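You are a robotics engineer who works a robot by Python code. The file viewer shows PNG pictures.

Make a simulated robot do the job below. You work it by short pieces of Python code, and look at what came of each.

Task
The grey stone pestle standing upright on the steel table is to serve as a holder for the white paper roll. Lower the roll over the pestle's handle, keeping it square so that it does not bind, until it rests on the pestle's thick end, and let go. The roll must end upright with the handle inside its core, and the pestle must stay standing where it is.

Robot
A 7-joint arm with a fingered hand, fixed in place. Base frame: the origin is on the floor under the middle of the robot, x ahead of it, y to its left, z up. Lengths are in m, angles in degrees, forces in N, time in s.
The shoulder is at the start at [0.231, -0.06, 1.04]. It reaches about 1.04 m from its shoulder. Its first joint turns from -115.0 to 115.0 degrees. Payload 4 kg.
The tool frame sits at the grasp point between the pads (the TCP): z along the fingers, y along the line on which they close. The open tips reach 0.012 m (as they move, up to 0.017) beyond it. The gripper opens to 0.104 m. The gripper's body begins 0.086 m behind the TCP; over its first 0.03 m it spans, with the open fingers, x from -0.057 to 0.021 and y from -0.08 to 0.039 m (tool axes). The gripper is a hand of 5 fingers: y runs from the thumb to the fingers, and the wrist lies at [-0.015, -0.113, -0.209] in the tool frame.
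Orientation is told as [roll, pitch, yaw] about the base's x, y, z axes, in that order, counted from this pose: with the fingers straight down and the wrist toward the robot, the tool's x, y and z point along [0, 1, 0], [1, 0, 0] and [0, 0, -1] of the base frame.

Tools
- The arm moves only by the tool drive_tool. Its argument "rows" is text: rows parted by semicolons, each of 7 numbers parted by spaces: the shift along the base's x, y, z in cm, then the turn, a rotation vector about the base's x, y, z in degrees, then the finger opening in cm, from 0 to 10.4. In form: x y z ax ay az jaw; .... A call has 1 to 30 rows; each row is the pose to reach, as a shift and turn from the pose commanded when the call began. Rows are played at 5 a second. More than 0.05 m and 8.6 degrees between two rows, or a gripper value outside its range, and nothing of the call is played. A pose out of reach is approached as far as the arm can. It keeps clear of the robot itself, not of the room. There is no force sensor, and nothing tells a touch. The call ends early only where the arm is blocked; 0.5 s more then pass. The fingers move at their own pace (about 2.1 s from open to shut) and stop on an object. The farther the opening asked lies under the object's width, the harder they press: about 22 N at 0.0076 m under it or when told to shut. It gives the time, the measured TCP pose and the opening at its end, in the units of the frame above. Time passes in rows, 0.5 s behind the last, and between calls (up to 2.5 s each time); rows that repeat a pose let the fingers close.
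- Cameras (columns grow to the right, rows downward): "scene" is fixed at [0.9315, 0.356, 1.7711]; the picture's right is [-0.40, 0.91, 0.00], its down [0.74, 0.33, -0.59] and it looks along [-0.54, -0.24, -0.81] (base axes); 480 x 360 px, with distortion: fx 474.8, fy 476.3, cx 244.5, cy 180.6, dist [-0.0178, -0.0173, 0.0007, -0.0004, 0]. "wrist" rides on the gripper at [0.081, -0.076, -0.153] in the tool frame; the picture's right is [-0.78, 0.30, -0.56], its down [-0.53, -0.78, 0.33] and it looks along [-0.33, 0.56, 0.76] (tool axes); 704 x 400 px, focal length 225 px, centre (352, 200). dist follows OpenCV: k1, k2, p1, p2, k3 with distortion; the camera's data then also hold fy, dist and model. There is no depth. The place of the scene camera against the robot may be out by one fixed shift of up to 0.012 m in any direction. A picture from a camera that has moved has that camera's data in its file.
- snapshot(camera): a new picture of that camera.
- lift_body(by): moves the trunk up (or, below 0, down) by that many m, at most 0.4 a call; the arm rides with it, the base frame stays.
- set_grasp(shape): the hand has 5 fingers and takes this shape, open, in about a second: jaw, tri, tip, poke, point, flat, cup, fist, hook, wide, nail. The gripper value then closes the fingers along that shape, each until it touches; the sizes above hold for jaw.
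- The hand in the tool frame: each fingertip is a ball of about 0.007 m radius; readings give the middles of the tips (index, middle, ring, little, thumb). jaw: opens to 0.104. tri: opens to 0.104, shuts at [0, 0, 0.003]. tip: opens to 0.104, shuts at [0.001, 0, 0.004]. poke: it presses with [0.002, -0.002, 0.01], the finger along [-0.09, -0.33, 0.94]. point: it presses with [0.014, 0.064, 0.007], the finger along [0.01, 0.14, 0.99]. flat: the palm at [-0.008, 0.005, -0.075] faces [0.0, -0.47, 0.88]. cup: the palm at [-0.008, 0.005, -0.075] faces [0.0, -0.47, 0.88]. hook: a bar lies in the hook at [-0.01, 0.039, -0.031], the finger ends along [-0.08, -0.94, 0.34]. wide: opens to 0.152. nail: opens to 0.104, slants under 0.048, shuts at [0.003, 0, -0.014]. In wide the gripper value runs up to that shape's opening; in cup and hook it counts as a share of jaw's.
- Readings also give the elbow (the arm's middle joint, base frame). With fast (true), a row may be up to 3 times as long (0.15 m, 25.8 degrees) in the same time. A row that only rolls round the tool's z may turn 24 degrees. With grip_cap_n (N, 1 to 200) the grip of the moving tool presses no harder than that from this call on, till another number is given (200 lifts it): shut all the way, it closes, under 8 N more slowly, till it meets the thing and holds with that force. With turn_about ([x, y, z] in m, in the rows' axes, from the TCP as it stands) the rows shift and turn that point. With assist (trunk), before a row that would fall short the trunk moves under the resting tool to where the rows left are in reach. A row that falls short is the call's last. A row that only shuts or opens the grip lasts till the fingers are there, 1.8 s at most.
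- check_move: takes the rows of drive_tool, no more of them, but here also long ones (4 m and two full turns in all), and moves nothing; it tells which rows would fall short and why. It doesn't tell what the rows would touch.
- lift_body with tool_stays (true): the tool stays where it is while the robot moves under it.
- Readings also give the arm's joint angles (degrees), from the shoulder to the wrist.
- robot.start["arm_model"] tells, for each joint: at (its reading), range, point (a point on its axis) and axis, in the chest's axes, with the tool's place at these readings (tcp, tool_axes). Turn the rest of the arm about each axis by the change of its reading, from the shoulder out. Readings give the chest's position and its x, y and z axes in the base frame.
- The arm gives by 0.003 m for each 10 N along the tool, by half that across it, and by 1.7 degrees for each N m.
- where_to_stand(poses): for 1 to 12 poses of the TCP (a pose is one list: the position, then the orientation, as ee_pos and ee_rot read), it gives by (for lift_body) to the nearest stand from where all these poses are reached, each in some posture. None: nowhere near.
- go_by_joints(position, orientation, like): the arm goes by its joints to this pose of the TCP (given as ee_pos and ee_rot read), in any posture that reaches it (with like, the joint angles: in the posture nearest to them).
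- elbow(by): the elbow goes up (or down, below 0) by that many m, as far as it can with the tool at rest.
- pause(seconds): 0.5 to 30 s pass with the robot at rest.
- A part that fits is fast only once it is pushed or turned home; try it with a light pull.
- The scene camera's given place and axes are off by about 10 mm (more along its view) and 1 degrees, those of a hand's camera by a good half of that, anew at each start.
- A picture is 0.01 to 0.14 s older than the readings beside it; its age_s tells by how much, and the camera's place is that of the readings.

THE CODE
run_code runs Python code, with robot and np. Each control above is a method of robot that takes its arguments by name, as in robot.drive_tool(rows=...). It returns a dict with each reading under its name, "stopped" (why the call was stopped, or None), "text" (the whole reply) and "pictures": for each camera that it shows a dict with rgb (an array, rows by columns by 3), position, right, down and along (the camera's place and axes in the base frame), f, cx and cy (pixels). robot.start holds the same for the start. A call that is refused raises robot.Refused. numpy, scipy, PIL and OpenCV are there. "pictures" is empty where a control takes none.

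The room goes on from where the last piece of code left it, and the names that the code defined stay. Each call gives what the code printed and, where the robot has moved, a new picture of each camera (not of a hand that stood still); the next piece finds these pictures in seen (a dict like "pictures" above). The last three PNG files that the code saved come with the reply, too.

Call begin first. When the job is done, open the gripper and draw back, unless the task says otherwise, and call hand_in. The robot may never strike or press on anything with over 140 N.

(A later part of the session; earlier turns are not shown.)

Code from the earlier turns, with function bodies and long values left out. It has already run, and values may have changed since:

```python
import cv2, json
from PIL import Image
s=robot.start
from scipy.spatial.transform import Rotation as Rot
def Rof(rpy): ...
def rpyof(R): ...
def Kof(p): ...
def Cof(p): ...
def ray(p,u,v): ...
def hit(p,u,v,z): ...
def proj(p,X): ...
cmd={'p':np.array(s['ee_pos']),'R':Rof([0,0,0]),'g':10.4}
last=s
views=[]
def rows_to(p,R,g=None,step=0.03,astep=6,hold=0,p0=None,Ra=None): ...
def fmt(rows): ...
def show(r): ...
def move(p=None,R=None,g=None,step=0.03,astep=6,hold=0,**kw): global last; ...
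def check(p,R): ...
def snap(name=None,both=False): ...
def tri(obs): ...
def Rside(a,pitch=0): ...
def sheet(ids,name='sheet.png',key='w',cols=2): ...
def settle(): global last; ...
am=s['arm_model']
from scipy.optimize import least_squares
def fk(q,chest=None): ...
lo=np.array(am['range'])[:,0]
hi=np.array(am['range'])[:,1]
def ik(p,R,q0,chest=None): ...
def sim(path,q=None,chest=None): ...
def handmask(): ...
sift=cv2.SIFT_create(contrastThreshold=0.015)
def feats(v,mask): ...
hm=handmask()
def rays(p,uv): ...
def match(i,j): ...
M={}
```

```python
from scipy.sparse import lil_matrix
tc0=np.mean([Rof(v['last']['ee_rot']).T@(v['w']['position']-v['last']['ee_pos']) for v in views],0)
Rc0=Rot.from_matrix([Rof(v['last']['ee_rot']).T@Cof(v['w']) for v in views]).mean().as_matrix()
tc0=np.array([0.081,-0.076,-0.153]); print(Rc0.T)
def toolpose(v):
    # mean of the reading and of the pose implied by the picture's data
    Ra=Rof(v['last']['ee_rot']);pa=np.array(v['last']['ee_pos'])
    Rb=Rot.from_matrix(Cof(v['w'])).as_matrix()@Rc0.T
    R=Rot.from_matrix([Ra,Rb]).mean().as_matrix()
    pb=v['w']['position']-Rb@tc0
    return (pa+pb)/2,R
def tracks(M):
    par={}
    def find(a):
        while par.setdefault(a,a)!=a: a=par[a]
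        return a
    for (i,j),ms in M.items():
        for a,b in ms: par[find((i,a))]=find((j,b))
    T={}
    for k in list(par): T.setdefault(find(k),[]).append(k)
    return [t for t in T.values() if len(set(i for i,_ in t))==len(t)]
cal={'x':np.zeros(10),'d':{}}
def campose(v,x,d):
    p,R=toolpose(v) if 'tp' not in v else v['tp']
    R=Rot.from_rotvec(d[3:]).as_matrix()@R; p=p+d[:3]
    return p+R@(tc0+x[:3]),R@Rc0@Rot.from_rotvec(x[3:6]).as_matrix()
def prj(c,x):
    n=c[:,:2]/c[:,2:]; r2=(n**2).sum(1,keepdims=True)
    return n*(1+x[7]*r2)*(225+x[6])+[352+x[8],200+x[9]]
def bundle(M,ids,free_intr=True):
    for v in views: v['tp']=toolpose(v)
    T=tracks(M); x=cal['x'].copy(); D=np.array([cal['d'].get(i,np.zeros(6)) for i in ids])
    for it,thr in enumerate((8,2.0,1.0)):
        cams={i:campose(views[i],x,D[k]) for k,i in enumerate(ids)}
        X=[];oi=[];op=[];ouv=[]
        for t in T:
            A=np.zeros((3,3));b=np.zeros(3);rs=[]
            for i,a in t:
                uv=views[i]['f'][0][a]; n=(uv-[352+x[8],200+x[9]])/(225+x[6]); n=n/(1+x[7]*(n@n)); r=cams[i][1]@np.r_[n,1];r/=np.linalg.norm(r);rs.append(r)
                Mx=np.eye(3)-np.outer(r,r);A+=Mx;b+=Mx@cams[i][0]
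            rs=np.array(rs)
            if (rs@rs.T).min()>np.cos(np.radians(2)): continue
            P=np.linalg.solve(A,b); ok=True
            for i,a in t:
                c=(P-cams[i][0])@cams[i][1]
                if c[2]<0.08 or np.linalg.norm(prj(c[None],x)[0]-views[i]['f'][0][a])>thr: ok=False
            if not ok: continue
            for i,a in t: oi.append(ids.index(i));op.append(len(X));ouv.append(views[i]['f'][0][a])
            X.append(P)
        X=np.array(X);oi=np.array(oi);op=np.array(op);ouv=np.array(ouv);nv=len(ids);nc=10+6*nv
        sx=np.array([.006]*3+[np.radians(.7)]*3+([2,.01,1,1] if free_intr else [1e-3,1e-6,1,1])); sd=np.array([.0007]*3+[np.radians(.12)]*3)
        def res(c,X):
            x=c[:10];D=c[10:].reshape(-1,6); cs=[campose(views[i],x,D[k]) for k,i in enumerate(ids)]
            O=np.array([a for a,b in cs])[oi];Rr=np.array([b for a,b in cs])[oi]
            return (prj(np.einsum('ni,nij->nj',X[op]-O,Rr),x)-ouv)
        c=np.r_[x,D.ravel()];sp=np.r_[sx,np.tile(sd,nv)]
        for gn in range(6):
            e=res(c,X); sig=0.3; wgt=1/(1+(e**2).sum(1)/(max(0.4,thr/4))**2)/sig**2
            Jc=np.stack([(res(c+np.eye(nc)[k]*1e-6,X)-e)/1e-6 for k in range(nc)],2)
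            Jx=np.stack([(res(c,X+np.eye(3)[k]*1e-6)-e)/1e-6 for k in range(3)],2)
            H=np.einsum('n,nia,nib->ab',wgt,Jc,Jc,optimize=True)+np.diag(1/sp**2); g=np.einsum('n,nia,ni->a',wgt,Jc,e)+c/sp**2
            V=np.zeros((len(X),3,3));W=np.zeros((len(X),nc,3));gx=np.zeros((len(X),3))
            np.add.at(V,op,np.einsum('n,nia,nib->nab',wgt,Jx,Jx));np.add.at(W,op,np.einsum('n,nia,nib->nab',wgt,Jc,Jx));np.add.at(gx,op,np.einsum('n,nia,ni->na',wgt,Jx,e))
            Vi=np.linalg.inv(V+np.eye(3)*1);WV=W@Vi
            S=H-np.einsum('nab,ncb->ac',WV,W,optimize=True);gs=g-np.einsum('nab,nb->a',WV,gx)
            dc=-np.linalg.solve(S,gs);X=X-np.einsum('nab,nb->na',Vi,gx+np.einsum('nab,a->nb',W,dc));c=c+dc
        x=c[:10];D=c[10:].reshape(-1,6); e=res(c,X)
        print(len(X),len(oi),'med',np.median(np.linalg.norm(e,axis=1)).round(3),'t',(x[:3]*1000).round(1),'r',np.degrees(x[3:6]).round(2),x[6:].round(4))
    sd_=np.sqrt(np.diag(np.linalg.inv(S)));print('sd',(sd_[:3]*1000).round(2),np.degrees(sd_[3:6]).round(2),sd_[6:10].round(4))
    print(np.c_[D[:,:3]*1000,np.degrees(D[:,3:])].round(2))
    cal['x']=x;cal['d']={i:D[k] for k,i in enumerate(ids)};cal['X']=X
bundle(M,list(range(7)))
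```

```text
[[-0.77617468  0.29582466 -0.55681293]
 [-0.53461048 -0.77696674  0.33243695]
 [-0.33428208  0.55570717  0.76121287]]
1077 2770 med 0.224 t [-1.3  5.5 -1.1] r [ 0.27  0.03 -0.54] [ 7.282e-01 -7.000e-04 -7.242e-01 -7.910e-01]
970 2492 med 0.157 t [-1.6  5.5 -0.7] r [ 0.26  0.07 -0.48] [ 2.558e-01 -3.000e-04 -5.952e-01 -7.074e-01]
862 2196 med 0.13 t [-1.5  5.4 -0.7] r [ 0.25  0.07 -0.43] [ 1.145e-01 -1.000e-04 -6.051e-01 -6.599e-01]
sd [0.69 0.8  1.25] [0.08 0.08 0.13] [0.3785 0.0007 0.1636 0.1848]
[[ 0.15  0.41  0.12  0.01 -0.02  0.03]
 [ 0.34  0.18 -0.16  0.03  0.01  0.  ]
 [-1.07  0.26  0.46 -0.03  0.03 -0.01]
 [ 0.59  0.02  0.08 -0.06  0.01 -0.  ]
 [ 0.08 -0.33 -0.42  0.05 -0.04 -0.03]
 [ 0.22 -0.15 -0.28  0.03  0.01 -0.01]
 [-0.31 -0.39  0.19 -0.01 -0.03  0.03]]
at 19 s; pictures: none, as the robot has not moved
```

```python
from scipy.ndimage import map_coordinates, gaussian_filter
def cam(i):
    v=views[i]; return campose(v,cal['x'],cal['d'].get(i,np.zeros(6)))
def P(i,X):
    o,R=cam(i); return prj((np.atleast_2d(X)-o)@R,cal['x']+np.r_[np.zeros(8),0.1,0.1])
def RAY(i,u,v):
    o,R=cam(i);x=cal['x']; n=(np.array([u,v])-[352.1+x[8],200.1+x[9]])/(225+x[6]); r=R@np.r_[n,1]; return o,r/np.linalg.norm(r)
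def TRI(obs):
    A=np.zeros((3,3));b=np.zeros(3)
    for i,u,v in obs:
        o,r=RAY(i,u,v);Mx=np.eye(3)-np.outer(r,r);A+=Mx;b+=Mx@o
    X=np.linalg.solve(A,b); return X.round(4),[(P(i,X)[0]-[u,v]).round(1) for i,u,v in obs]
print(TRI([(0,254.7,229),(1,303,228),(2,289,276),(3,267,278),(4,290,231),(5,319,290)]))
print(TRI([(0,169.5,187),(1,209,173),(2,224,177),(3,261,158),(4,274,132),(5,225,305)]))
def circ(c,r,n=72,ax=None):
    t=np.linspace(0,2*np.pi,n,endpoint=False); q=np.c_[r*np.cos(t),r*np.sin(t),0*t]
    if ax is not None: q=Rot.from_rotvec([ax[0],ax[1],0]).apply(q)
    return np.array(c)+q
def edges(img,uv,sign,rng=3,mask=None,thr=6):
    g=gaussian_filter(img.astype(float).mean(2),0.5)
    tg=np.roll(uv,-1,0)-np.roll(uv,1,0);nr=np.c_[tg[:,1],-tg[:,0]];nr/=np.linalg.norm(nr,axis=1,keepdims=True)
    if ((uv-uv.mean(0))*nr).sum()<0: nr=-nr
    ss=np.arange(-rng,rng+.01,.1);out=[]
    for k in range(len(uv)):
        q=uv[k]+ss[:,None]*nr[k]
        if q.min()<1 or q[:,0].max()>img.shape[1]-2 or q[:,1].max()>img.shape[0]-2: continue
        if mask is not None and not mask[int(uv[k,1]),int(uv[k,0])]: continue
        pr=map_coordinates(g,[q[:,1],q[:,0]],order=3); d=np.gradient(pr,.1)*sign; j=d.argmax()
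        if d[j]>thr and 0<j<len(ss)-1: out.append((k,q[j],nr[k]))
    return out
def crop(i,X,curves=(),half=45,sc=6,key='w',gain=1.0):
    img=views[i][key]['rgb'];PP=(lambda X:P(i,X)) if key=='w' else (lambda X:proj(views[i]['s'],X))
    c=PP(X)[0];x0,y0=int(c[0])-half,int(c[1])-half
    im=cv2.copyMakeBorder(img,300,300,300,300,0)[y0+300:y0+300+2*half,x0+300:x0+300+2*half]
    im=cv2.resize(im,None,fx=sc,fy=sc,interpolation=cv2.INTER_CUBIC); im=np.clip(im*gain,0,255).astype(np.uint8)
    for cu in curves:
        for q in (PP(cu)-[x0,y0]+.5)*sc-.5: cv2.circle(im,(int(round(q[0])),int(round(q[1]))),1,(0,255,0),-1)
    cv2.putText(im,'%d (%d,%d)'%(i,x0,y0),(5,15),0,.5,(255,255,0),1)
    return im
def grid(ims,name,cols=3):
    ims=list(ims)
    while len(ims)%cols: ims.append(np.zeros_like(ims[0]))
    Image.fromarray(np.vstack([np.hstack(ims[i:i+cols]) for i in range(0,len(ims),cols)])).save(name)
c0=TRI([(0,254.7,229),(1,303,228),(2,289,276),(3,267,278),(4,290,231),(5,319,290)])[0]
q=np.r_[c0,0.05,0.019]
for it in range(4):
    E=[(i,w,edges(views[i]['w']['rgb'],P(i,circ(q[:3],q[3+w])),-1 if w==0 else 1,rng=4 if it<2 else 2,mask=hm)) for i in range(6) for w in (0,1)]
    def f(q):
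        o=[]
        for i,w,e in E:
            uv=P(i,circ(q[:3],q[3+w])); o+=[(uv[k]-a)@n for k,a,n in e]
        return np.array(o)
    o=least_squares(f,q,loss='soft_l1',f_scale=.3,x_scale=.001);q=o.x;print(q.round(4),np.median(np.abs(o.fun)))
roll=q.copy()
grid([crop(i,q[:3],[circ(q[:3],q[3],36),circ(q[:3],q[4],18),circ(q[:3]-[0,0,.1],q[3],36)],half=55,sc=4) for i in range(6)],'a.png')
```

```text
(array([0.4495, 0.3952, 0.9393]), [array([-0.1,  0.6]), array([-0.1, -0.2]), array([-0. ,  0.5]), array([ 0.9, -0.7]), array([ 0.2, -0.4]), array([0.3, 0. ])])
(array([0.3148, 0.3755, 0.9872]), [array([-0.1,  0.4]), array([ 1.4, -0.4]), array([-1.2, -1.1]), array([ 0. , -0.5]), array([-0.3,  0.9]), array([ 0.1, -0.4])])
[0.4494 0.3953 0.9405 0.0521 0.0196] 0.1265949950370801
[0.4494 0.3953 0.9405 0.0521 0.0196] 0.11116077403987806
[0.4494 0.3953 0.9405 0.0521 0.0196] 0.1072218794943195
[0.4494 0.3953 0.9405 0.0521 0.0196] 0.10144914746095651
at 19 s; pictures: a.png
```

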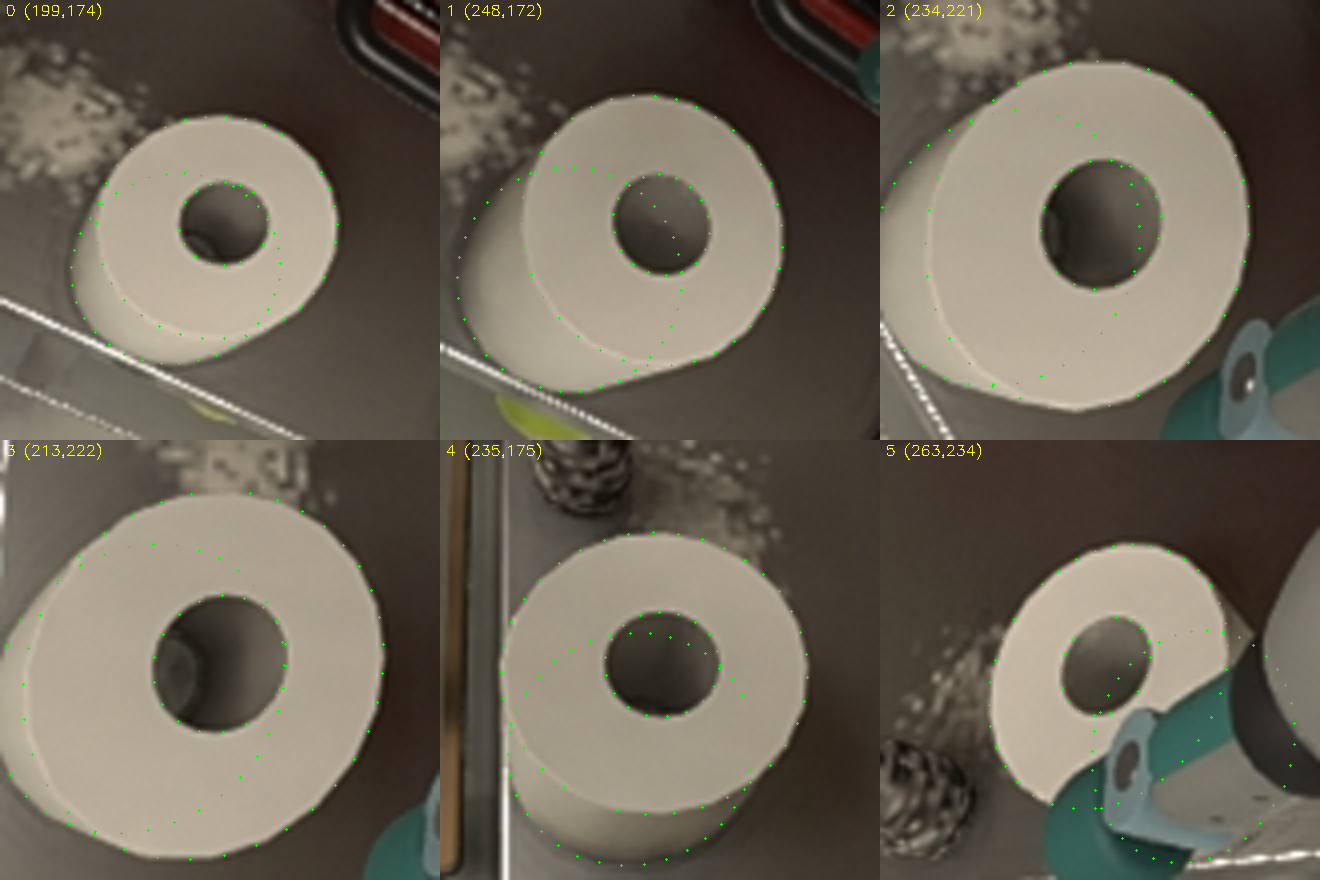

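```python
pc=np.array([0.3148,0.3755])
grid([crop(i,[*pc,0.93],[circ([*pc,0.987],0.016,18),circ([*pc,0.855],0.023,18)],half=45,sc=5,gain=1.6) for i in range(6)],'a.png')
X=cal['X']; k=np.linalg.norm(X[:,:2]-pc,axis=1)<0.035; k&=X[:,2]>0.8
print(np.c_[X[k],np.linalg.norm(X[k,:2]-pc,axis=1)].round(4))
k=(np.linalg.norm(X[:,:2]-[0.37,0.43],axis=1)<0.06)&(abs(X[:,2]-.84)<.02);print(X[k].round(4))
```

```text
[[0.3015 0.3699 0.9896 0.0144]
 [0.3043 0.3591 0.9043 0.0195]
 [0.3065 0.3556 0.8807 0.0215]
 [0.312  0.3601 0.9873 0.0156]
 [0.3092 0.3619 0.9696 0.0148]
 [0.307  0.3596 0.9101 0.0177]
 [0.31   0.3655 0.9924 0.0111]
 [0.3005 0.379  0.9903 0.0147]
 [0.3106 0.356  0.8883 0.0199]
 [0.3114 0.3573 0.8961 0.0185]
 [0.3121 0.3584 0.9122 0.0173]
 [0.3154 0.3608 0.977  0.0147]
 [0.3139 0.3574 0.9088 0.0182]
 [0.3067 0.3757 0.9921 0.0081]
 [0.3175 0.3597 0.9724 0.016 ]
 [0.3152 0.3571 0.8884 0.0184]
 [0.3198 0.3611 0.9853 0.0152]
 [0.3161 0.3614 0.9277 0.0142]
 [0.3196 0.3608 0.977  0.0155]
 [0.3196 0.3608 0.977  0.0155]
 [0.321  0.3517 0.8784 0.0246]
 [0.321  0.3517 0.8784 0.0246]
 [0.3095 0.378  0.9927 0.0059]
 [0.3199 0.3548 0.8784 0.0213]
 [0.3055 0.3843 0.9887 0.0128]
 [0.3172 0.3688 0.9926 0.0072]
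 [0.3191 0.3617 0.9376 0.0145]
 [0.3219 0.3572 0.8987 0.0197]
 [0.3211 0.3601 0.9092 0.0166]
 [0.3156 0.3748 0.9938 0.0011]
 [0.323  0.3657 0.9909 0.0128]
 [0.3239 0.3574 0.8874 0.0203]
 [0.3081 0.3886 0.99   0.0147]
 [0.3245 0.3587 0.9046 0.0194]
 [0.3261 0.3622 0.9832 0.0175]
 [0.3261 0.3566 0.8797 0.022 ]
 [0.3171 0.382  0.9926 0.0069]
 [0.3259 0.3701 0.991  0.0123]
 [0.3279 0.3673 0.98   0.0154]
 [0.3282 0.3665 0.9651 0.0161]
 [0.3235 0.3755 0.9927 0.0087]
 [0.3284 0.3666 0.9331 0.0163]
 [0.3296 0.3655 0.9225 0.0179]
 [0.3265 0.37   0.9342 0.0129]
 [0.332  0.3591 0.8678 0.0237]
 [0.3307 0.3656 0.907  0.0187]
 [0.3293 0.3701 0.9492 0.0155]
 [0.3164 0.3897 0.9922 0.0142]
 [0.3301 0.3675 0.9098 0.0173]
 [0.33   0.3711 0.9858 0.0158]
 [0.3318 0.3649 0.8979 0.0201]
 [0.3301 0.3709 0.9621 0.0159]
 [0.3293 0.3713 0.9341 0.0151]
 [0.3335 0.3648 0.8811 0.0216]
 [0.3231 0.385  0.9914 0.0126]
 [0.337  0.3673 0.8643 0.0237]
 [0.3372 0.3671 0.8661 0.024 ]
 [0.3334 0.3747 0.9131 0.0186]
 [0.3372 0.3724 0.878  0.0227]
 [0.3152 0.3599 0.9866 0.0156]
 [0.3232 0.3599 0.9787 0.0177]
 [0.3239 0.3631 0.99   0.0154]
 [0.3254 0.3557 0.8691 0.0225]
 [0.3171 0.382  0.9926 0.0069]
 [0.3294 0.372  0.9725 0.015 ]
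 [0.334  0.3642 0.8614 0.0223]
 [0.3315 0.3699 0.9239 0.0176]
 [0.3366 0.3617 0.8657 0.0258]
 [0.3316 0.3713 0.9146 0.0173]
 [0.3312 0.3748 0.9794 0.0164]
 [0.3314 0.3747 0.9693 0.0166]
 [0.3313 0.3749 0.9503 0.0166]
 [0.331  0.3782 0.9851 0.0164]
 [0.3306 0.3796 0.9373 0.0163]
 [0.3358 0.3716 0.9365 0.0214]
 [0.3361 0.3781 0.8911 0.0215]
 [0.3197 0.3625 0.9901 0.0138]
 [0.3323 0.377  0.9215 0.0176]
 [0.3307 0.3857 0.9114 0.0189]
 [0.3228 0.3852 0.991  0.0126]
 [0.3121 0.3583 0.9122 0.0174]
 [0.3095 0.3622 0.9338 0.0143]
 [0.3144 0.3577 0.8952 0.0178]
 [0.317  0.3568 0.9148 0.0189]
 [0.3207 0.356  0.9195 0.0204]
 [0.3203 0.3597 0.9276 0.0167]
 [0.3167 0.3613 0.9887 0.0143]
 [0.3262 0.3589 0.8923 0.0202]
 [0.3232 0.3609 0.9194 0.0169]
 [0.322  0.3617 0.9315 0.0156]
 [0.3251 0.3637 0.9301 0.0157]
 [0.3268 0.3622 0.9275 0.0179]
 [0.3172 0.3688 0.9924 0.0071]
 [0.3249 0.3638 0.9784 0.0155]
 [0.3311 0.3653 0.9102 0.0193]
 [0.3314 0.3701 0.9233 0.0174]
 [0.323  0.3656 0.991  0.0129]
 [0.3215 0.3589 0.9221 0.0179]
 [0.3302 0.3608 0.8954 0.0213]
 [0.3349 0.3634 0.8662 0.0234]
 [0.321  0.3635 0.9529 0.0135]
 [0.3009 0.3728 0.9901 0.0141]
 [0.3349 0.3681 0.8889 0.0214]
 [0.3298 0.3701 0.9501 0.016 ]
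 [0.3369 0.3768 0.8828 0.0221]
 [0.3313 0.3757 0.9329 0.0165]
 [0.3359 0.3825 0.8887 0.0222]
 [0.3225 0.3619 0.9425 0.0156]
 [0.3199 0.3529 0.8617 0.0231]
 [0.3266 0.3622 0.9111 0.0178]
 [0.3291 0.365  0.921  0.0177]
 [0.328  0.3667 0.9445 0.0158]
 [0.3219 0.3596 0.9915 0.0174]
 [0.3358 0.3855 0.874  0.0233]
 [0.3358 0.3855 0.8739 0.0233]
 [0.3348 0.3848 0.8791 0.0221]
 [0.3205 0.3624 0.991  0.0143]
 [0.3284 0.3666 0.9824 0.0162]
 [0.3311 0.3754 0.9502 0.0163]
 [0.3304 0.3775 0.9426 0.0157]
 [0.3297 0.381  0.9446 0.0159]
 [0.3073 0.3799 0.9942 0.0087]
 [0.3226 0.3884 0.9896 0.0151]
 [0.3217 0.3544 0.8732 0.0222]
 [0.3217 0.3544 0.8732 0.0222]
 [0.3204 0.3547 0.8808 0.0216]
 [0.3145 0.355  0.8839 0.0205]
 [0.314  0.3554 0.8935 0.0201]
 [0.3306 0.3611 0.8897 0.0214]
 [0.3306 0.3611 0.8897 0.0214]
 [0.326  0.3628 0.9242 0.0169]
 [0.325  0.3636 0.9288 0.0156]
 [0.319  0.3584 0.9855 0.0176]
 [0.3249 0.3636 0.9691 0.0156]
 [0.3249 0.3636 0.9691 0.0156]
 [0.3305 0.3755 0.9555 0.0157]
 [0.3308 0.3886 0.8997 0.0207]
 [0.331  0.3803 0.9859 0.0169]
 [0.3279 0.3861 0.9829 0.0169]
 [0.3352 0.3628 0.8589 0.024 ]
 [0.3349 0.3651 0.8822 0.0226]
 [0.3279 0.3665 0.9642 0.0159]
 [0.3378 0.3721 0.8684 0.0232]
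 [0.3394 0.3771 0.864  0.0246]
 [0.3369 0.3796 0.8741 0.0225]
 [0.3324 0.3783 0.9227 0.0178]
 [0.3407 0.383  0.8676 0.0269]
 [0.3344 0.3819 0.902  0.0206]
 [0.33   0.3798 0.9564 0.0158]
 [0.3337 0.3833 0.8961 0.0205]
 [0.3337 0.3903 0.8677 0.024 ]
 [0.3265 0.3869 0.9278 0.0163]
 [0.3098 0.3834 0.9928 0.0093]
 [0.3282 0.3921 0.8742 0.0213]
 [0.3299 0.3722 0.9766 0.0155]
 [0.3328 0.3726 0.9671 0.0182]
 [0.3328 0.3726 0.9671 0.0182]
 [0.3093 0.3779 0.9928 0.006 ]
 [0.3076 0.3748 0.9803 0.0072]
 [0.3236 0.3614 0.9882 0.0166]
 [0.3111 0.3641 0.9695 0.012 ]
 [0.3176 0.3595 0.9725 0.0162]
 [0.3176 0.3595 0.9725 0.0162]
 [0.3254 0.3604 0.9759 0.0185]
 [0.3152 0.3591 0.962  0.0164]
 [0.3152 0.3591 0.962  0.0164]
 [0.3242 0.3598 0.97   0.0183]
 [0.3177 0.3575 0.9561 0.0182]
 [0.3303 0.375  0.9782 0.0155]
 [0.3179 0.3613 0.9496 0.0145]
 [0.3179 0.3613 0.9496 0.0145]
 [0.3247 0.3631 0.959  0.0159]
 [0.3275 0.3857 0.9697 0.0162]
 [0.3255 0.3867 0.957  0.0155]]
[[0.3369 0.4051 0.844 ]
 [0.3266 0.4267 0.8414]
 [0.3314 0.4209 0.8437]
 [0.341  0.4085 0.8405]
 [0.3411 0.4084 0.8406]
 [0.3539 0.3914 0.843 ]
 [0.3401 0.4172 0.8412]
 [0.3401 0.4172 0.8412]
 [0.3374 0.4217 0.8414]
 [0.3294 0.4346 0.8407]
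 [0.3513 0.4036 0.8423]
 [0.3452 0.4129 0.8413]
 [0.3553 0.3996 0.8411]
 [0.3554 0.3992 0.8429]
 [0.328  0.4435 0.8437]
 [0.3276 0.4444 0.841 ]
 [0.3559 0.4077 0.8427]
 [0.3234 0.4618 0.8415]
 [0.3307 0.4518 0.8407]
 [0.3601 0.4121 0.844 ]
 [0.3452 0.4388 0.8423]
 [0.372  0.4008 0.8348]
 [0.3611 0.418  0.8413]
 [0.3448 0.4461 0.8358]
 [0.3697 0.4086 0.8414]
 [0.3409 0.453  0.8411]
 [0.3566 0.4306 0.8416]
 [0.3449 0.449  0.8409]
 [0.3647 0.4217 0.8413]
 [0.3415 0.459  0.8402]
 [0.3783 0.4082 0.8399]
 [0.3525 0.4497 0.8398]
 [0.369  0.4274 0.8384]
 [0.3493 0.4583 0.8385]
 [0.3656 0.4329 0.8423]
 [0.3602 0.4435 0.8419]
 [0.3824 0.4103 0.8419]
 [0.3498 0.4619 0.8411]
 [0.3651 0.4392 0.8417]
 [0.3456 0.4709 0.8411]
 [0.3498 0.4658 0.8434]
 [0.3652 0.4487 0.8386]
 [0.374  0.4351 0.8411]
 [0.3692 0.4436 0.8409]
 [0.3691 0.4443 0.8392]
 [0.3616 0.4579 0.8404]
 [0.3771 0.4416 0.8418]
 [0.3771 0.4416 0.8419]
 [0.3732 0.4517 0.8409]
 [0.3695 0.4576 0.8411]
 [0.3796 0.4574 0.8427]
 [0.3835 0.462  0.8413]
 [0.3101 0.4296 0.8398]
 [0.3212 0.4151 0.8483]
 [0.3233 0.422  0.8407]
 [0.3178 0.431  0.8405]
 [0.3131 0.4399 0.8406]
 [0.3216 0.4482 0.8457]
 [0.3604 0.4033 0.8424]
 [0.3631 0.4271 0.8427]
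 [0.387  0.3998 0.8407]
 [0.365  0.4526 0.842 ]
 [0.4047 0.4666 0.8469]
 [0.3452 0.4489 0.8416]
 [0.3232 0.4622 0.8406]
 [0.3182 0.4387 0.8432]
 [0.3217 0.4346 0.8421]
 [0.3183 0.4464 0.841 ]
 [0.3327 0.4253 0.8412]
 [0.3601 0.3947 0.8398]
 [0.3353 0.4635 0.8411]
 [0.3824 0.404  0.8414]
 [0.3614 0.4643 0.845 ]
 [0.3364 0.4146 0.8432]
 [0.3267 0.4663 0.8416]
 [0.3138 0.422  0.8398]
 [0.3555 0.437  0.8454]
 [0.3493 0.4626 0.8395]
 [0.3424 0.4654 0.8405]
 [0.3427 0.4653 0.8409]]
at 19 s; pictures: a.png
```

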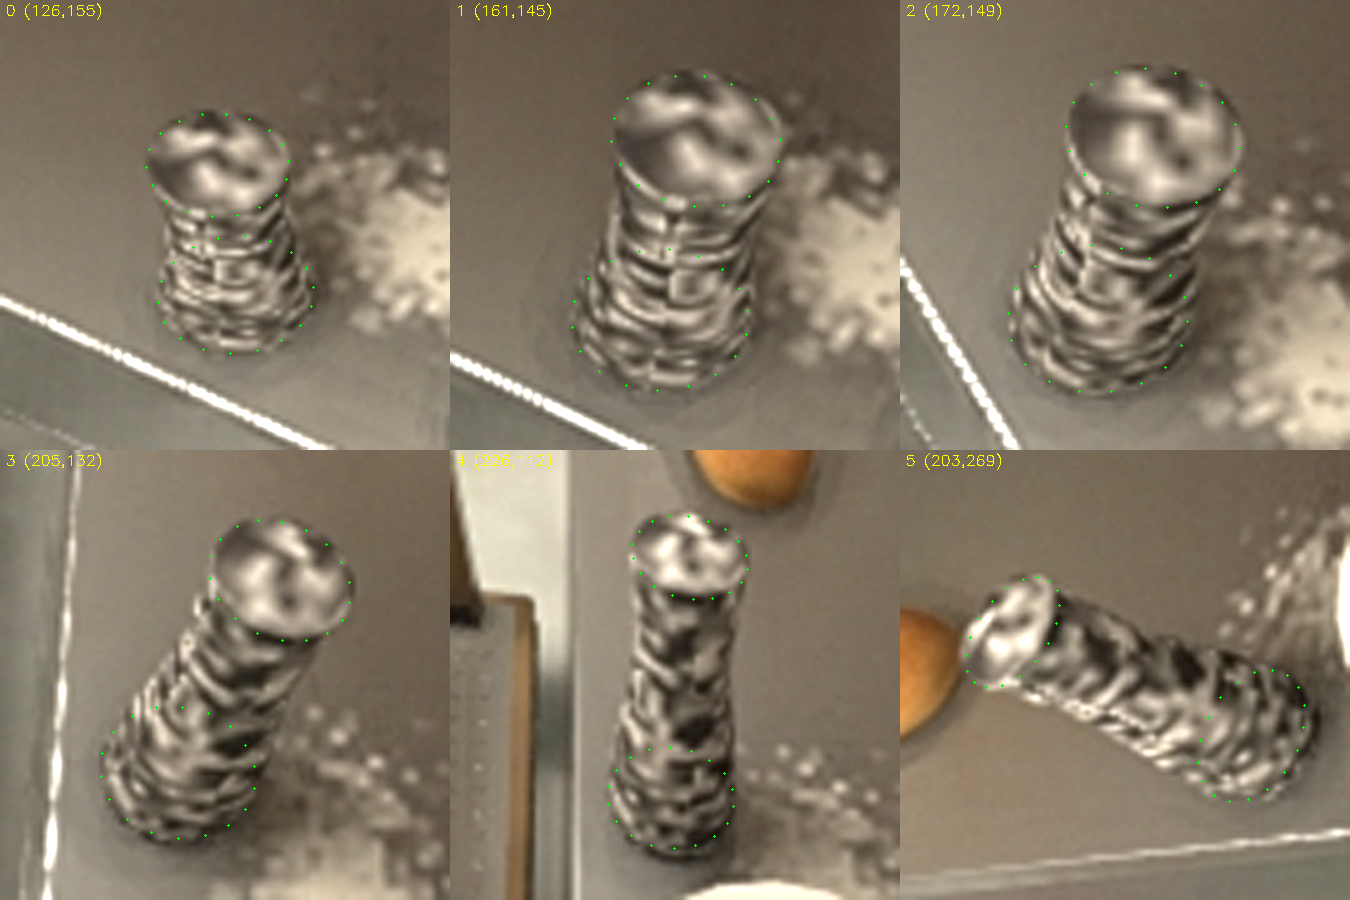

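```python
r=move([0.52,0.36,1.08],Rside(70,0))
r=robot.set_grasp(shape='wide');last=r;print(r['text']);cmd['g']=15.2
for g in (13,11.5,10.4,9.6,15.2):
    r=move(g=g,hold=3);print(g,r['fingertips'])
    if g in(10.4,15.2): snap()
sheet([7,8])
```

```text
t 19.8 pos [0.5188, 0.3593, 1.082] rot [89.7, 0.1, 69.8] w 0.1039 J [-16.2, 35.6, 15.6, 113.6, 81.7, 84.2, -57.6] elb [0.4952, 0.0275, 1.3641] chest [0.2311, 0.0005, 1.0401] stop None
time_s: 20.7
ee_pos: [0.5187, 0.3592, 1.082]
ee_rot: [89.7, 0.1, 69.8]
grip_width: 0.1507
shape: wide
fingertips: [[0.0063, 0.0816, -0.015], [-0.011, 0.0821, -0.0129], [-0.0278, 0.0825, -0.0146], [-0.0452, 0.0748, -0.0344], [0.0006, -0.0834, -0.0141]]
joint angles: [-16.2, 35.6, 15.6, 113.6, 81.7, 84.3, -57.6]
elbow: [0.4952, 0.0275, 1.3641]
trunk travel left (down, up): [-0.575, 0.335]
chest position: [0.2311, 0.0005, 1.0401]
chest axes: [[1.0, 0.0, -0.001], [0.0, 1.0, -0.0002], [0.001, 0.0002, 1.0]]
t 22.5 pos [0.5186, 0.3592, 1.082] rot [89.7, 0.2, 69.8] w 0.1296 J [-16.2, 35.6, 15.6, 113.6, 81.7, 84.2, -57.5] elb [0.4952, 0.0275, 1.3641] chest [0.2311, 0.0005, 1.0401] stop None
13 [[0.0067, 0.0709, -0.0046], [-0.0113, 0.0723, -0.0046], [-0.0276, 0.0724, -0.0086], [-0.043, 0.0689, -0.0278], [-0.0001, -0.0717, -0.0047]]
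t 24.1 pos [0.5186, 0.3592, 1.082] rot [89.7, 0.2, 69.8] w 0.1142 J [-16.2, 35.6, 15.6, 113.6, 81.7, 84.2, -57.5] elb [0.4952, 0.0275, 1.3641] chest [0.2311, 0.0005, 1.0401] stop None
11.5 [[0.0061, 0.0637, -0.0007], [-0.0114, 0.064, 0.002], [-0.0267, 0.0646, -0.0028], [-0.0432, 0.0624, -0.0236], [-0.0001, -0.0653, -0.0005]]
t 25.3 pos [0.5186, 0.3592, 1.082] rot [89.7, 0.2, 69.8] w 0.1061 J [-16.2, 35.6, 15.6, 113.6, 81.7, 84.3, -57.5] elb [0.4952, 0.0275, 1.3641] chest [0.2311, 0.0005, 1.0401] stop None
10.4 [[0.0063, 0.0575, 0.0025], [-0.0111, 0.0593, 0.0043], [-0.0268, 0.06, 0.0008], [-0.043, 0.0569, -0.0185], [0.0001, -0.0603, 0.0016]]
view 7
t 26.5 pos [0.5186, 0.3592, 1.082] rot [89.7, 0.2, 69.8] w 0.0944 J [-16.2, 35.6, 15.6, 113.6, 81.7, 84.3, -57.6] elb [0.4952, 0.0275, 1.3641] chest [0.2311, 0.0005, 1.0401] stop None
9.6 [[0.0059, 0.0552, 0.0036], [-0.0107, 0.055, 0.0038], [-0.027, 0.0565, 0.0002], [-0.0435, 0.0548, -0.0184], [0.0001, -0.0559, 0.0033]]
t 28.5 pos [0.5186, 0.3592, 1.082] rot [89.7, 0.2, 69.8] w 0.1515 J [-16.2, 35.6, 15.6, 113.6, 81.7, 84.2, -57.5] elb [0.4952, 0.0275, 1.3641] chest [0.2311, 0.0005, 1.0401] stop None
15.2 [[0.0061, 0.0812, -0.0131], [-0.011, 0.0823, -0.0132], [-0.0281, 0.0829, -0.0174], [-0.0449, 0.0776, -0.0374], [-0.0003, -0.0825, -0.0153]]
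view 8
at 29 s; pictures: scene, wrist, sheet.png
```

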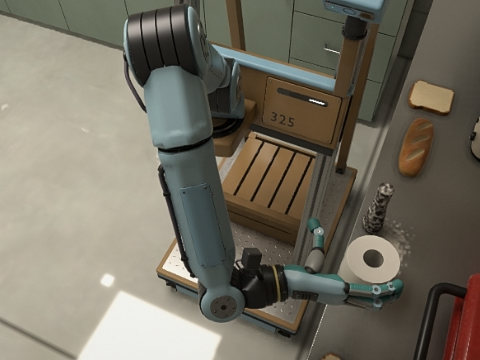

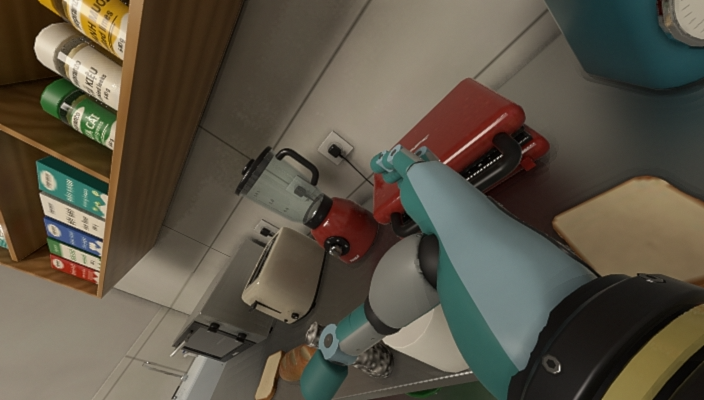

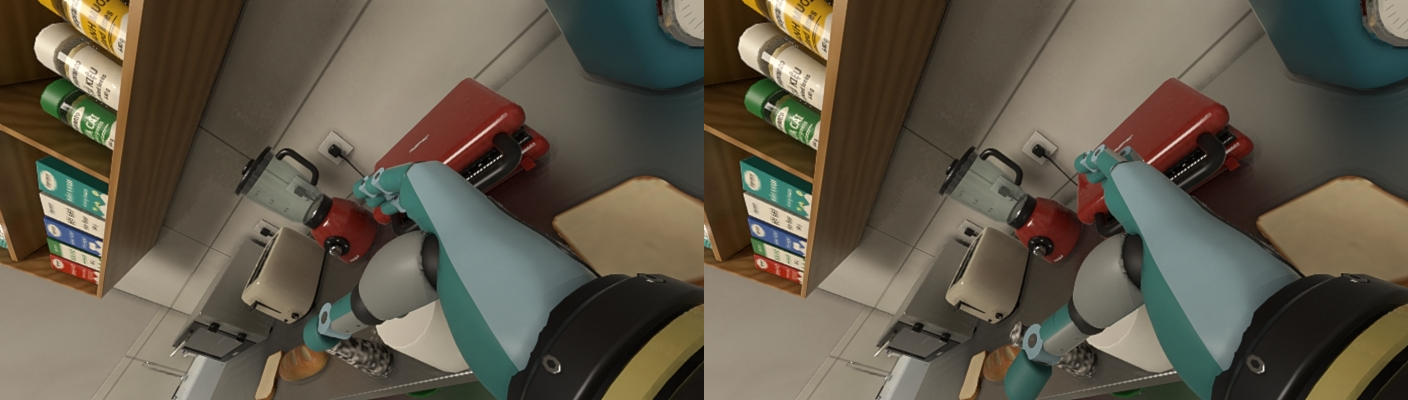

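```python
def HIT(i,u,v,z):
    o,r=RAY(i,u,v); return (o+r*(z-o[2])/r[2]).round(3)
print('bread',[HIT(0,u,v,0.855) for u,v in [(313,282),(329,248),(355,262),(335,299)]])
print('bread8',[HIT(8,u,v,0.855) for u,v in [(555,220),(636,177)]])
print('edge',[HIT(0,u,v,0.841) for u,v in [(0,159),(150,232),(280,293)]])
print('handle',HIT(0,286,183,0.90),HIT(0,350,225,0.90))
Rg=Rside(70); zt=Rg[:,2]; yt=Rg[:,1]
G=np.r_[roll[:2],0.918]+0.002*zt
print(G)
r=move(G-0.025*zt+[0,0,0.11],Rg); settle(); snap()
```

```text
bread [array([0.632, 0.378, 0.855]), array([0.638, 0.471, 0.855]), array([0.725, 0.474, 0.855]), array([0.702, 0.366, 0.855])]
bread8 [array([0.638, 0.469, 0.855]), array([0.72 , 0.474, 0.855])]
edge [array([0.09 , 0.338, 0.841]), array([0.305, 0.332, 0.841]), array([0.574, 0.33 , 0.841])]
handle [0.456 0.538 0.9  ] [0.65  0.537 0.9  ]
[0.447561   0.39598629 0.918     ]
t 29.7 pos [0.4688, 0.3853, 1.0297] rot [90.0, 0.1, 69.9] w 0.1515 J [-19.6, 40.0, 17.9, 118.7, 86.0, 79.2, -67.0] elb [0.5123, 0.054, 1.3386] chest [0.2311, 0.0006, 1.0401] stop None
view 9
at 30 s; pictures: scene, wrist
```

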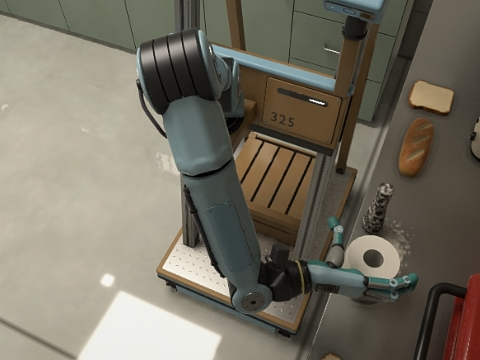

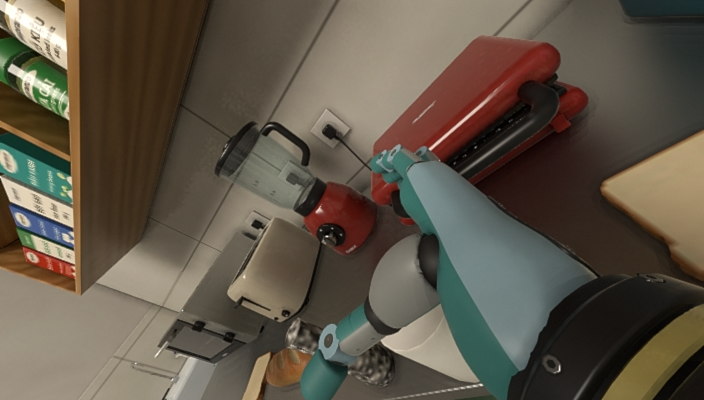

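```python
cmd['p']=cmd['p']-np.array([0.0015,0.0006,-0.0012])
r=move(G-0.025*zt+[0,0,0.05],Rg,step=0.015); settle(); snap()
r=move(G-0.025*zt,Rg,step=0.012); settle(); snap()
sheet([10,11])
```

```text
t 31.9 pos [0.4718, 0.3882, 0.9677] rot [90.0, 0.1, 69.9] w 0.1515 J [-20.8, 47.8, 16.3, 117.0, 85.6, 78.7, -73.0] elb [0.5421, 0.0706, 1.2974] chest [0.2313, 0.0006, 1.0393] stop None
view 10
t 34.0 pos [0.471, 0.389, 0.9183] rot [90.0, 0.1, 69.9] w 0.1515 J [-21.0, 54.5, 16.0, 115.0, 84.8, 77.8, -77.5] elb [0.5722, 0.0811, 1.2559] chest [0.2313, 0.0006, 1.0393] stop None
view 11
at 35 s; pictures: scene, wrist, sheet.png
```

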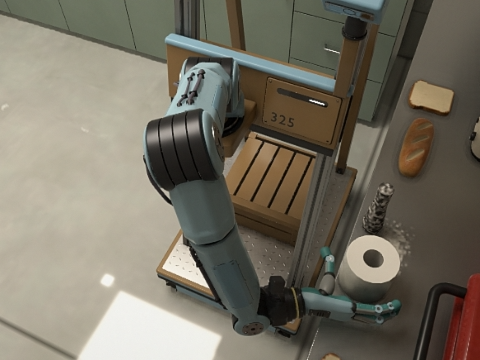

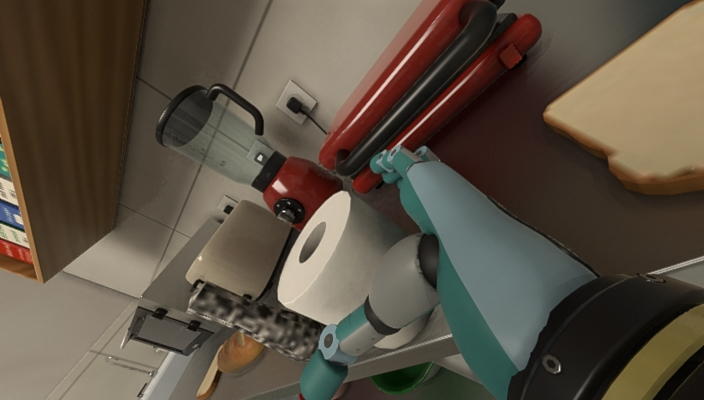

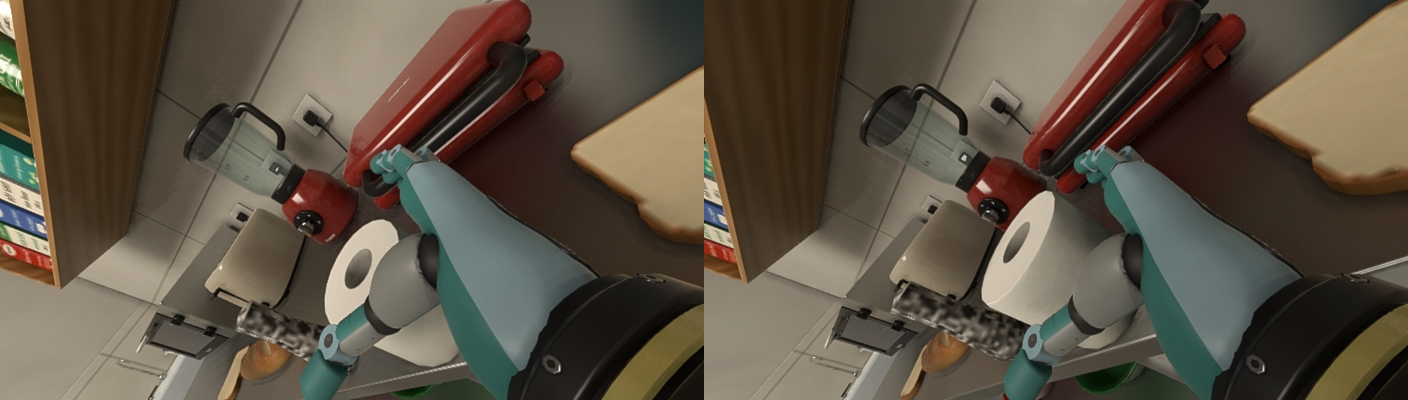

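```python
r=move(G,Rg,step=0.008); settle(); snap()
H=0.0995
grid([crop(i,roll[:3]-[0,0,.04],[circ(roll[:3],roll[3],48),circ(roll[:3],roll[4],18),circ(roll[:3]-[0,0,H],roll[3],48),circ([*pc,0.99],0.016,18)],half=130,sc=3) for i in (11,12)],'a.png',2)
```

```text
t 36.1 pos [0.4487, 0.3958, 0.9187] rot [90.0, 0.1, 69.9] w 0.1515 J [-22.6, 54.1, 16.8, 117.5, 87.4, 76.7, -79.9] elb [0.5629, 0.0936, 1.2549] chest [0.2312, 0.0007, 1.0399] stop None
view 12
at 37 s; pictures: scene, wrist, a.png
```

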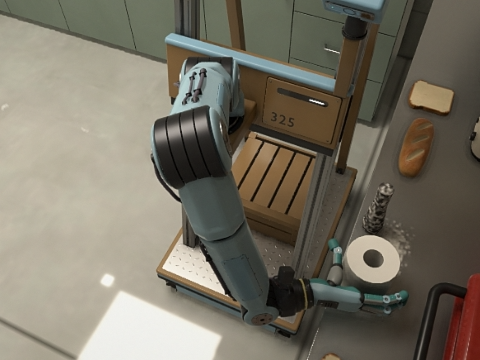

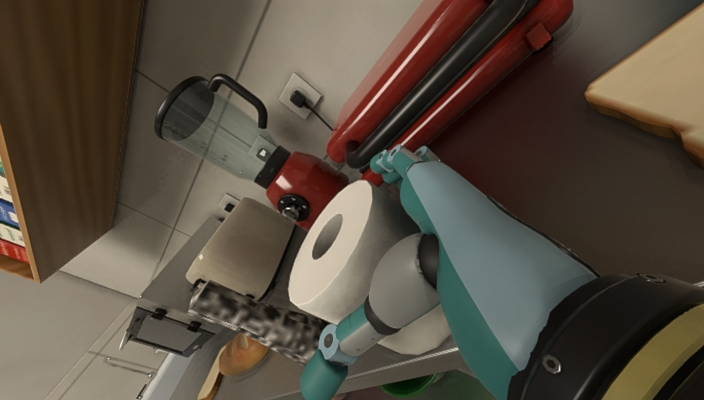

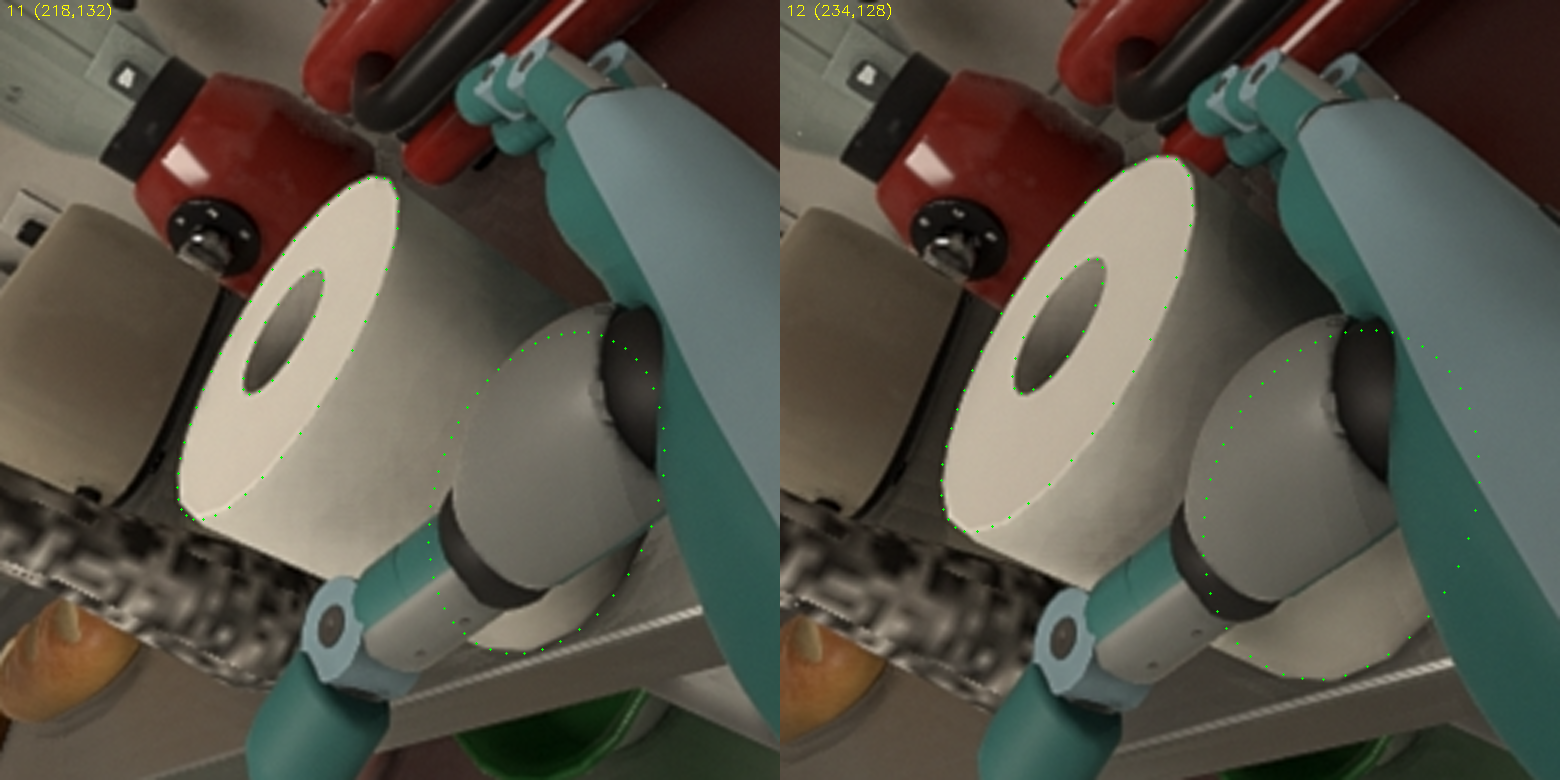

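```python
r=move(g=12.0,hold=2);print(r['fingertips'])
r=move(g=11.0,hold=2,grip_cap_n=12);print(r['fingertips'])
r=move(g=9.0,hold=6,grip_cap_n=12);print(r['fingertips'])
settle();snap()
grid([crop(i,roll[:3]-[0,0,.04],[circ(roll[:3],roll[3],48),circ(roll[:3],roll[4],18),circ(roll[:3]-[0,0,H],roll[3],48),circ([*pc,0.99],0.016,18)],half=130,sc=3) for i in (12,13)],'a.png',2)
```

```text
t 38.2 pos [0.4488, 0.3957, 0.9187] rot [90.0, 0.1, 69.9] w 0.1193 J [-22.6, 54.0, 16.7, 117.5, 87.3, 76.7, -79.9] elb [0.5629, 0.0936, 1.2549] chest [0.2312, 0.0007, 1.0399] stop None
[[0.006, 0.0671, -0.0018], [-0.0109, 0.0671, 0.0002], [-0.0267, 0.0667, -0.0042], [-0.0437, 0.064, -0.0255], [-0.0002, -0.0671, -0.003]]
t 39.7 pos [0.4489, 0.3958, 0.9187] rot [90.0, 0.2, 69.9] w 0.1088 J [-22.6, 54.0, 16.7, 117.5, 87.3, 76.7, -79.9] elb [0.5629, 0.0936, 1.2549] chest [0.2312, 0.0007, 1.0399] stop None
[[0.0055, 0.0591, 0.0017], [-0.0109, 0.0598, 0.0025], [-0.0267, 0.0577, 0.0], [-0.0435, 0.0564, -0.0175], [-0.0004, -0.0605, 0.0014]]
t 41.4 pos [0.4489, 0.3957, 0.9188] rot [90.0, 0.1, 69.9] w 0.0964 J [-22.6, 54.1, 16.8, 117.4, 87.3, 76.7, -79.9] elb [0.5629, 0.0936, 1.2549] chest [0.2312, 0.0007, 1.0399] stop None
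[[0.0054, 0.0562, 0.0036], [-0.0114, 0.0536, 0.0047], [-0.0264, 0.054, 0.0013], [-0.0426, 0.0515, -0.0162], [0.0002, -0.0549, 0.0032]]
view 13
at 42 s; pictures: scene, wrist, a.png
```

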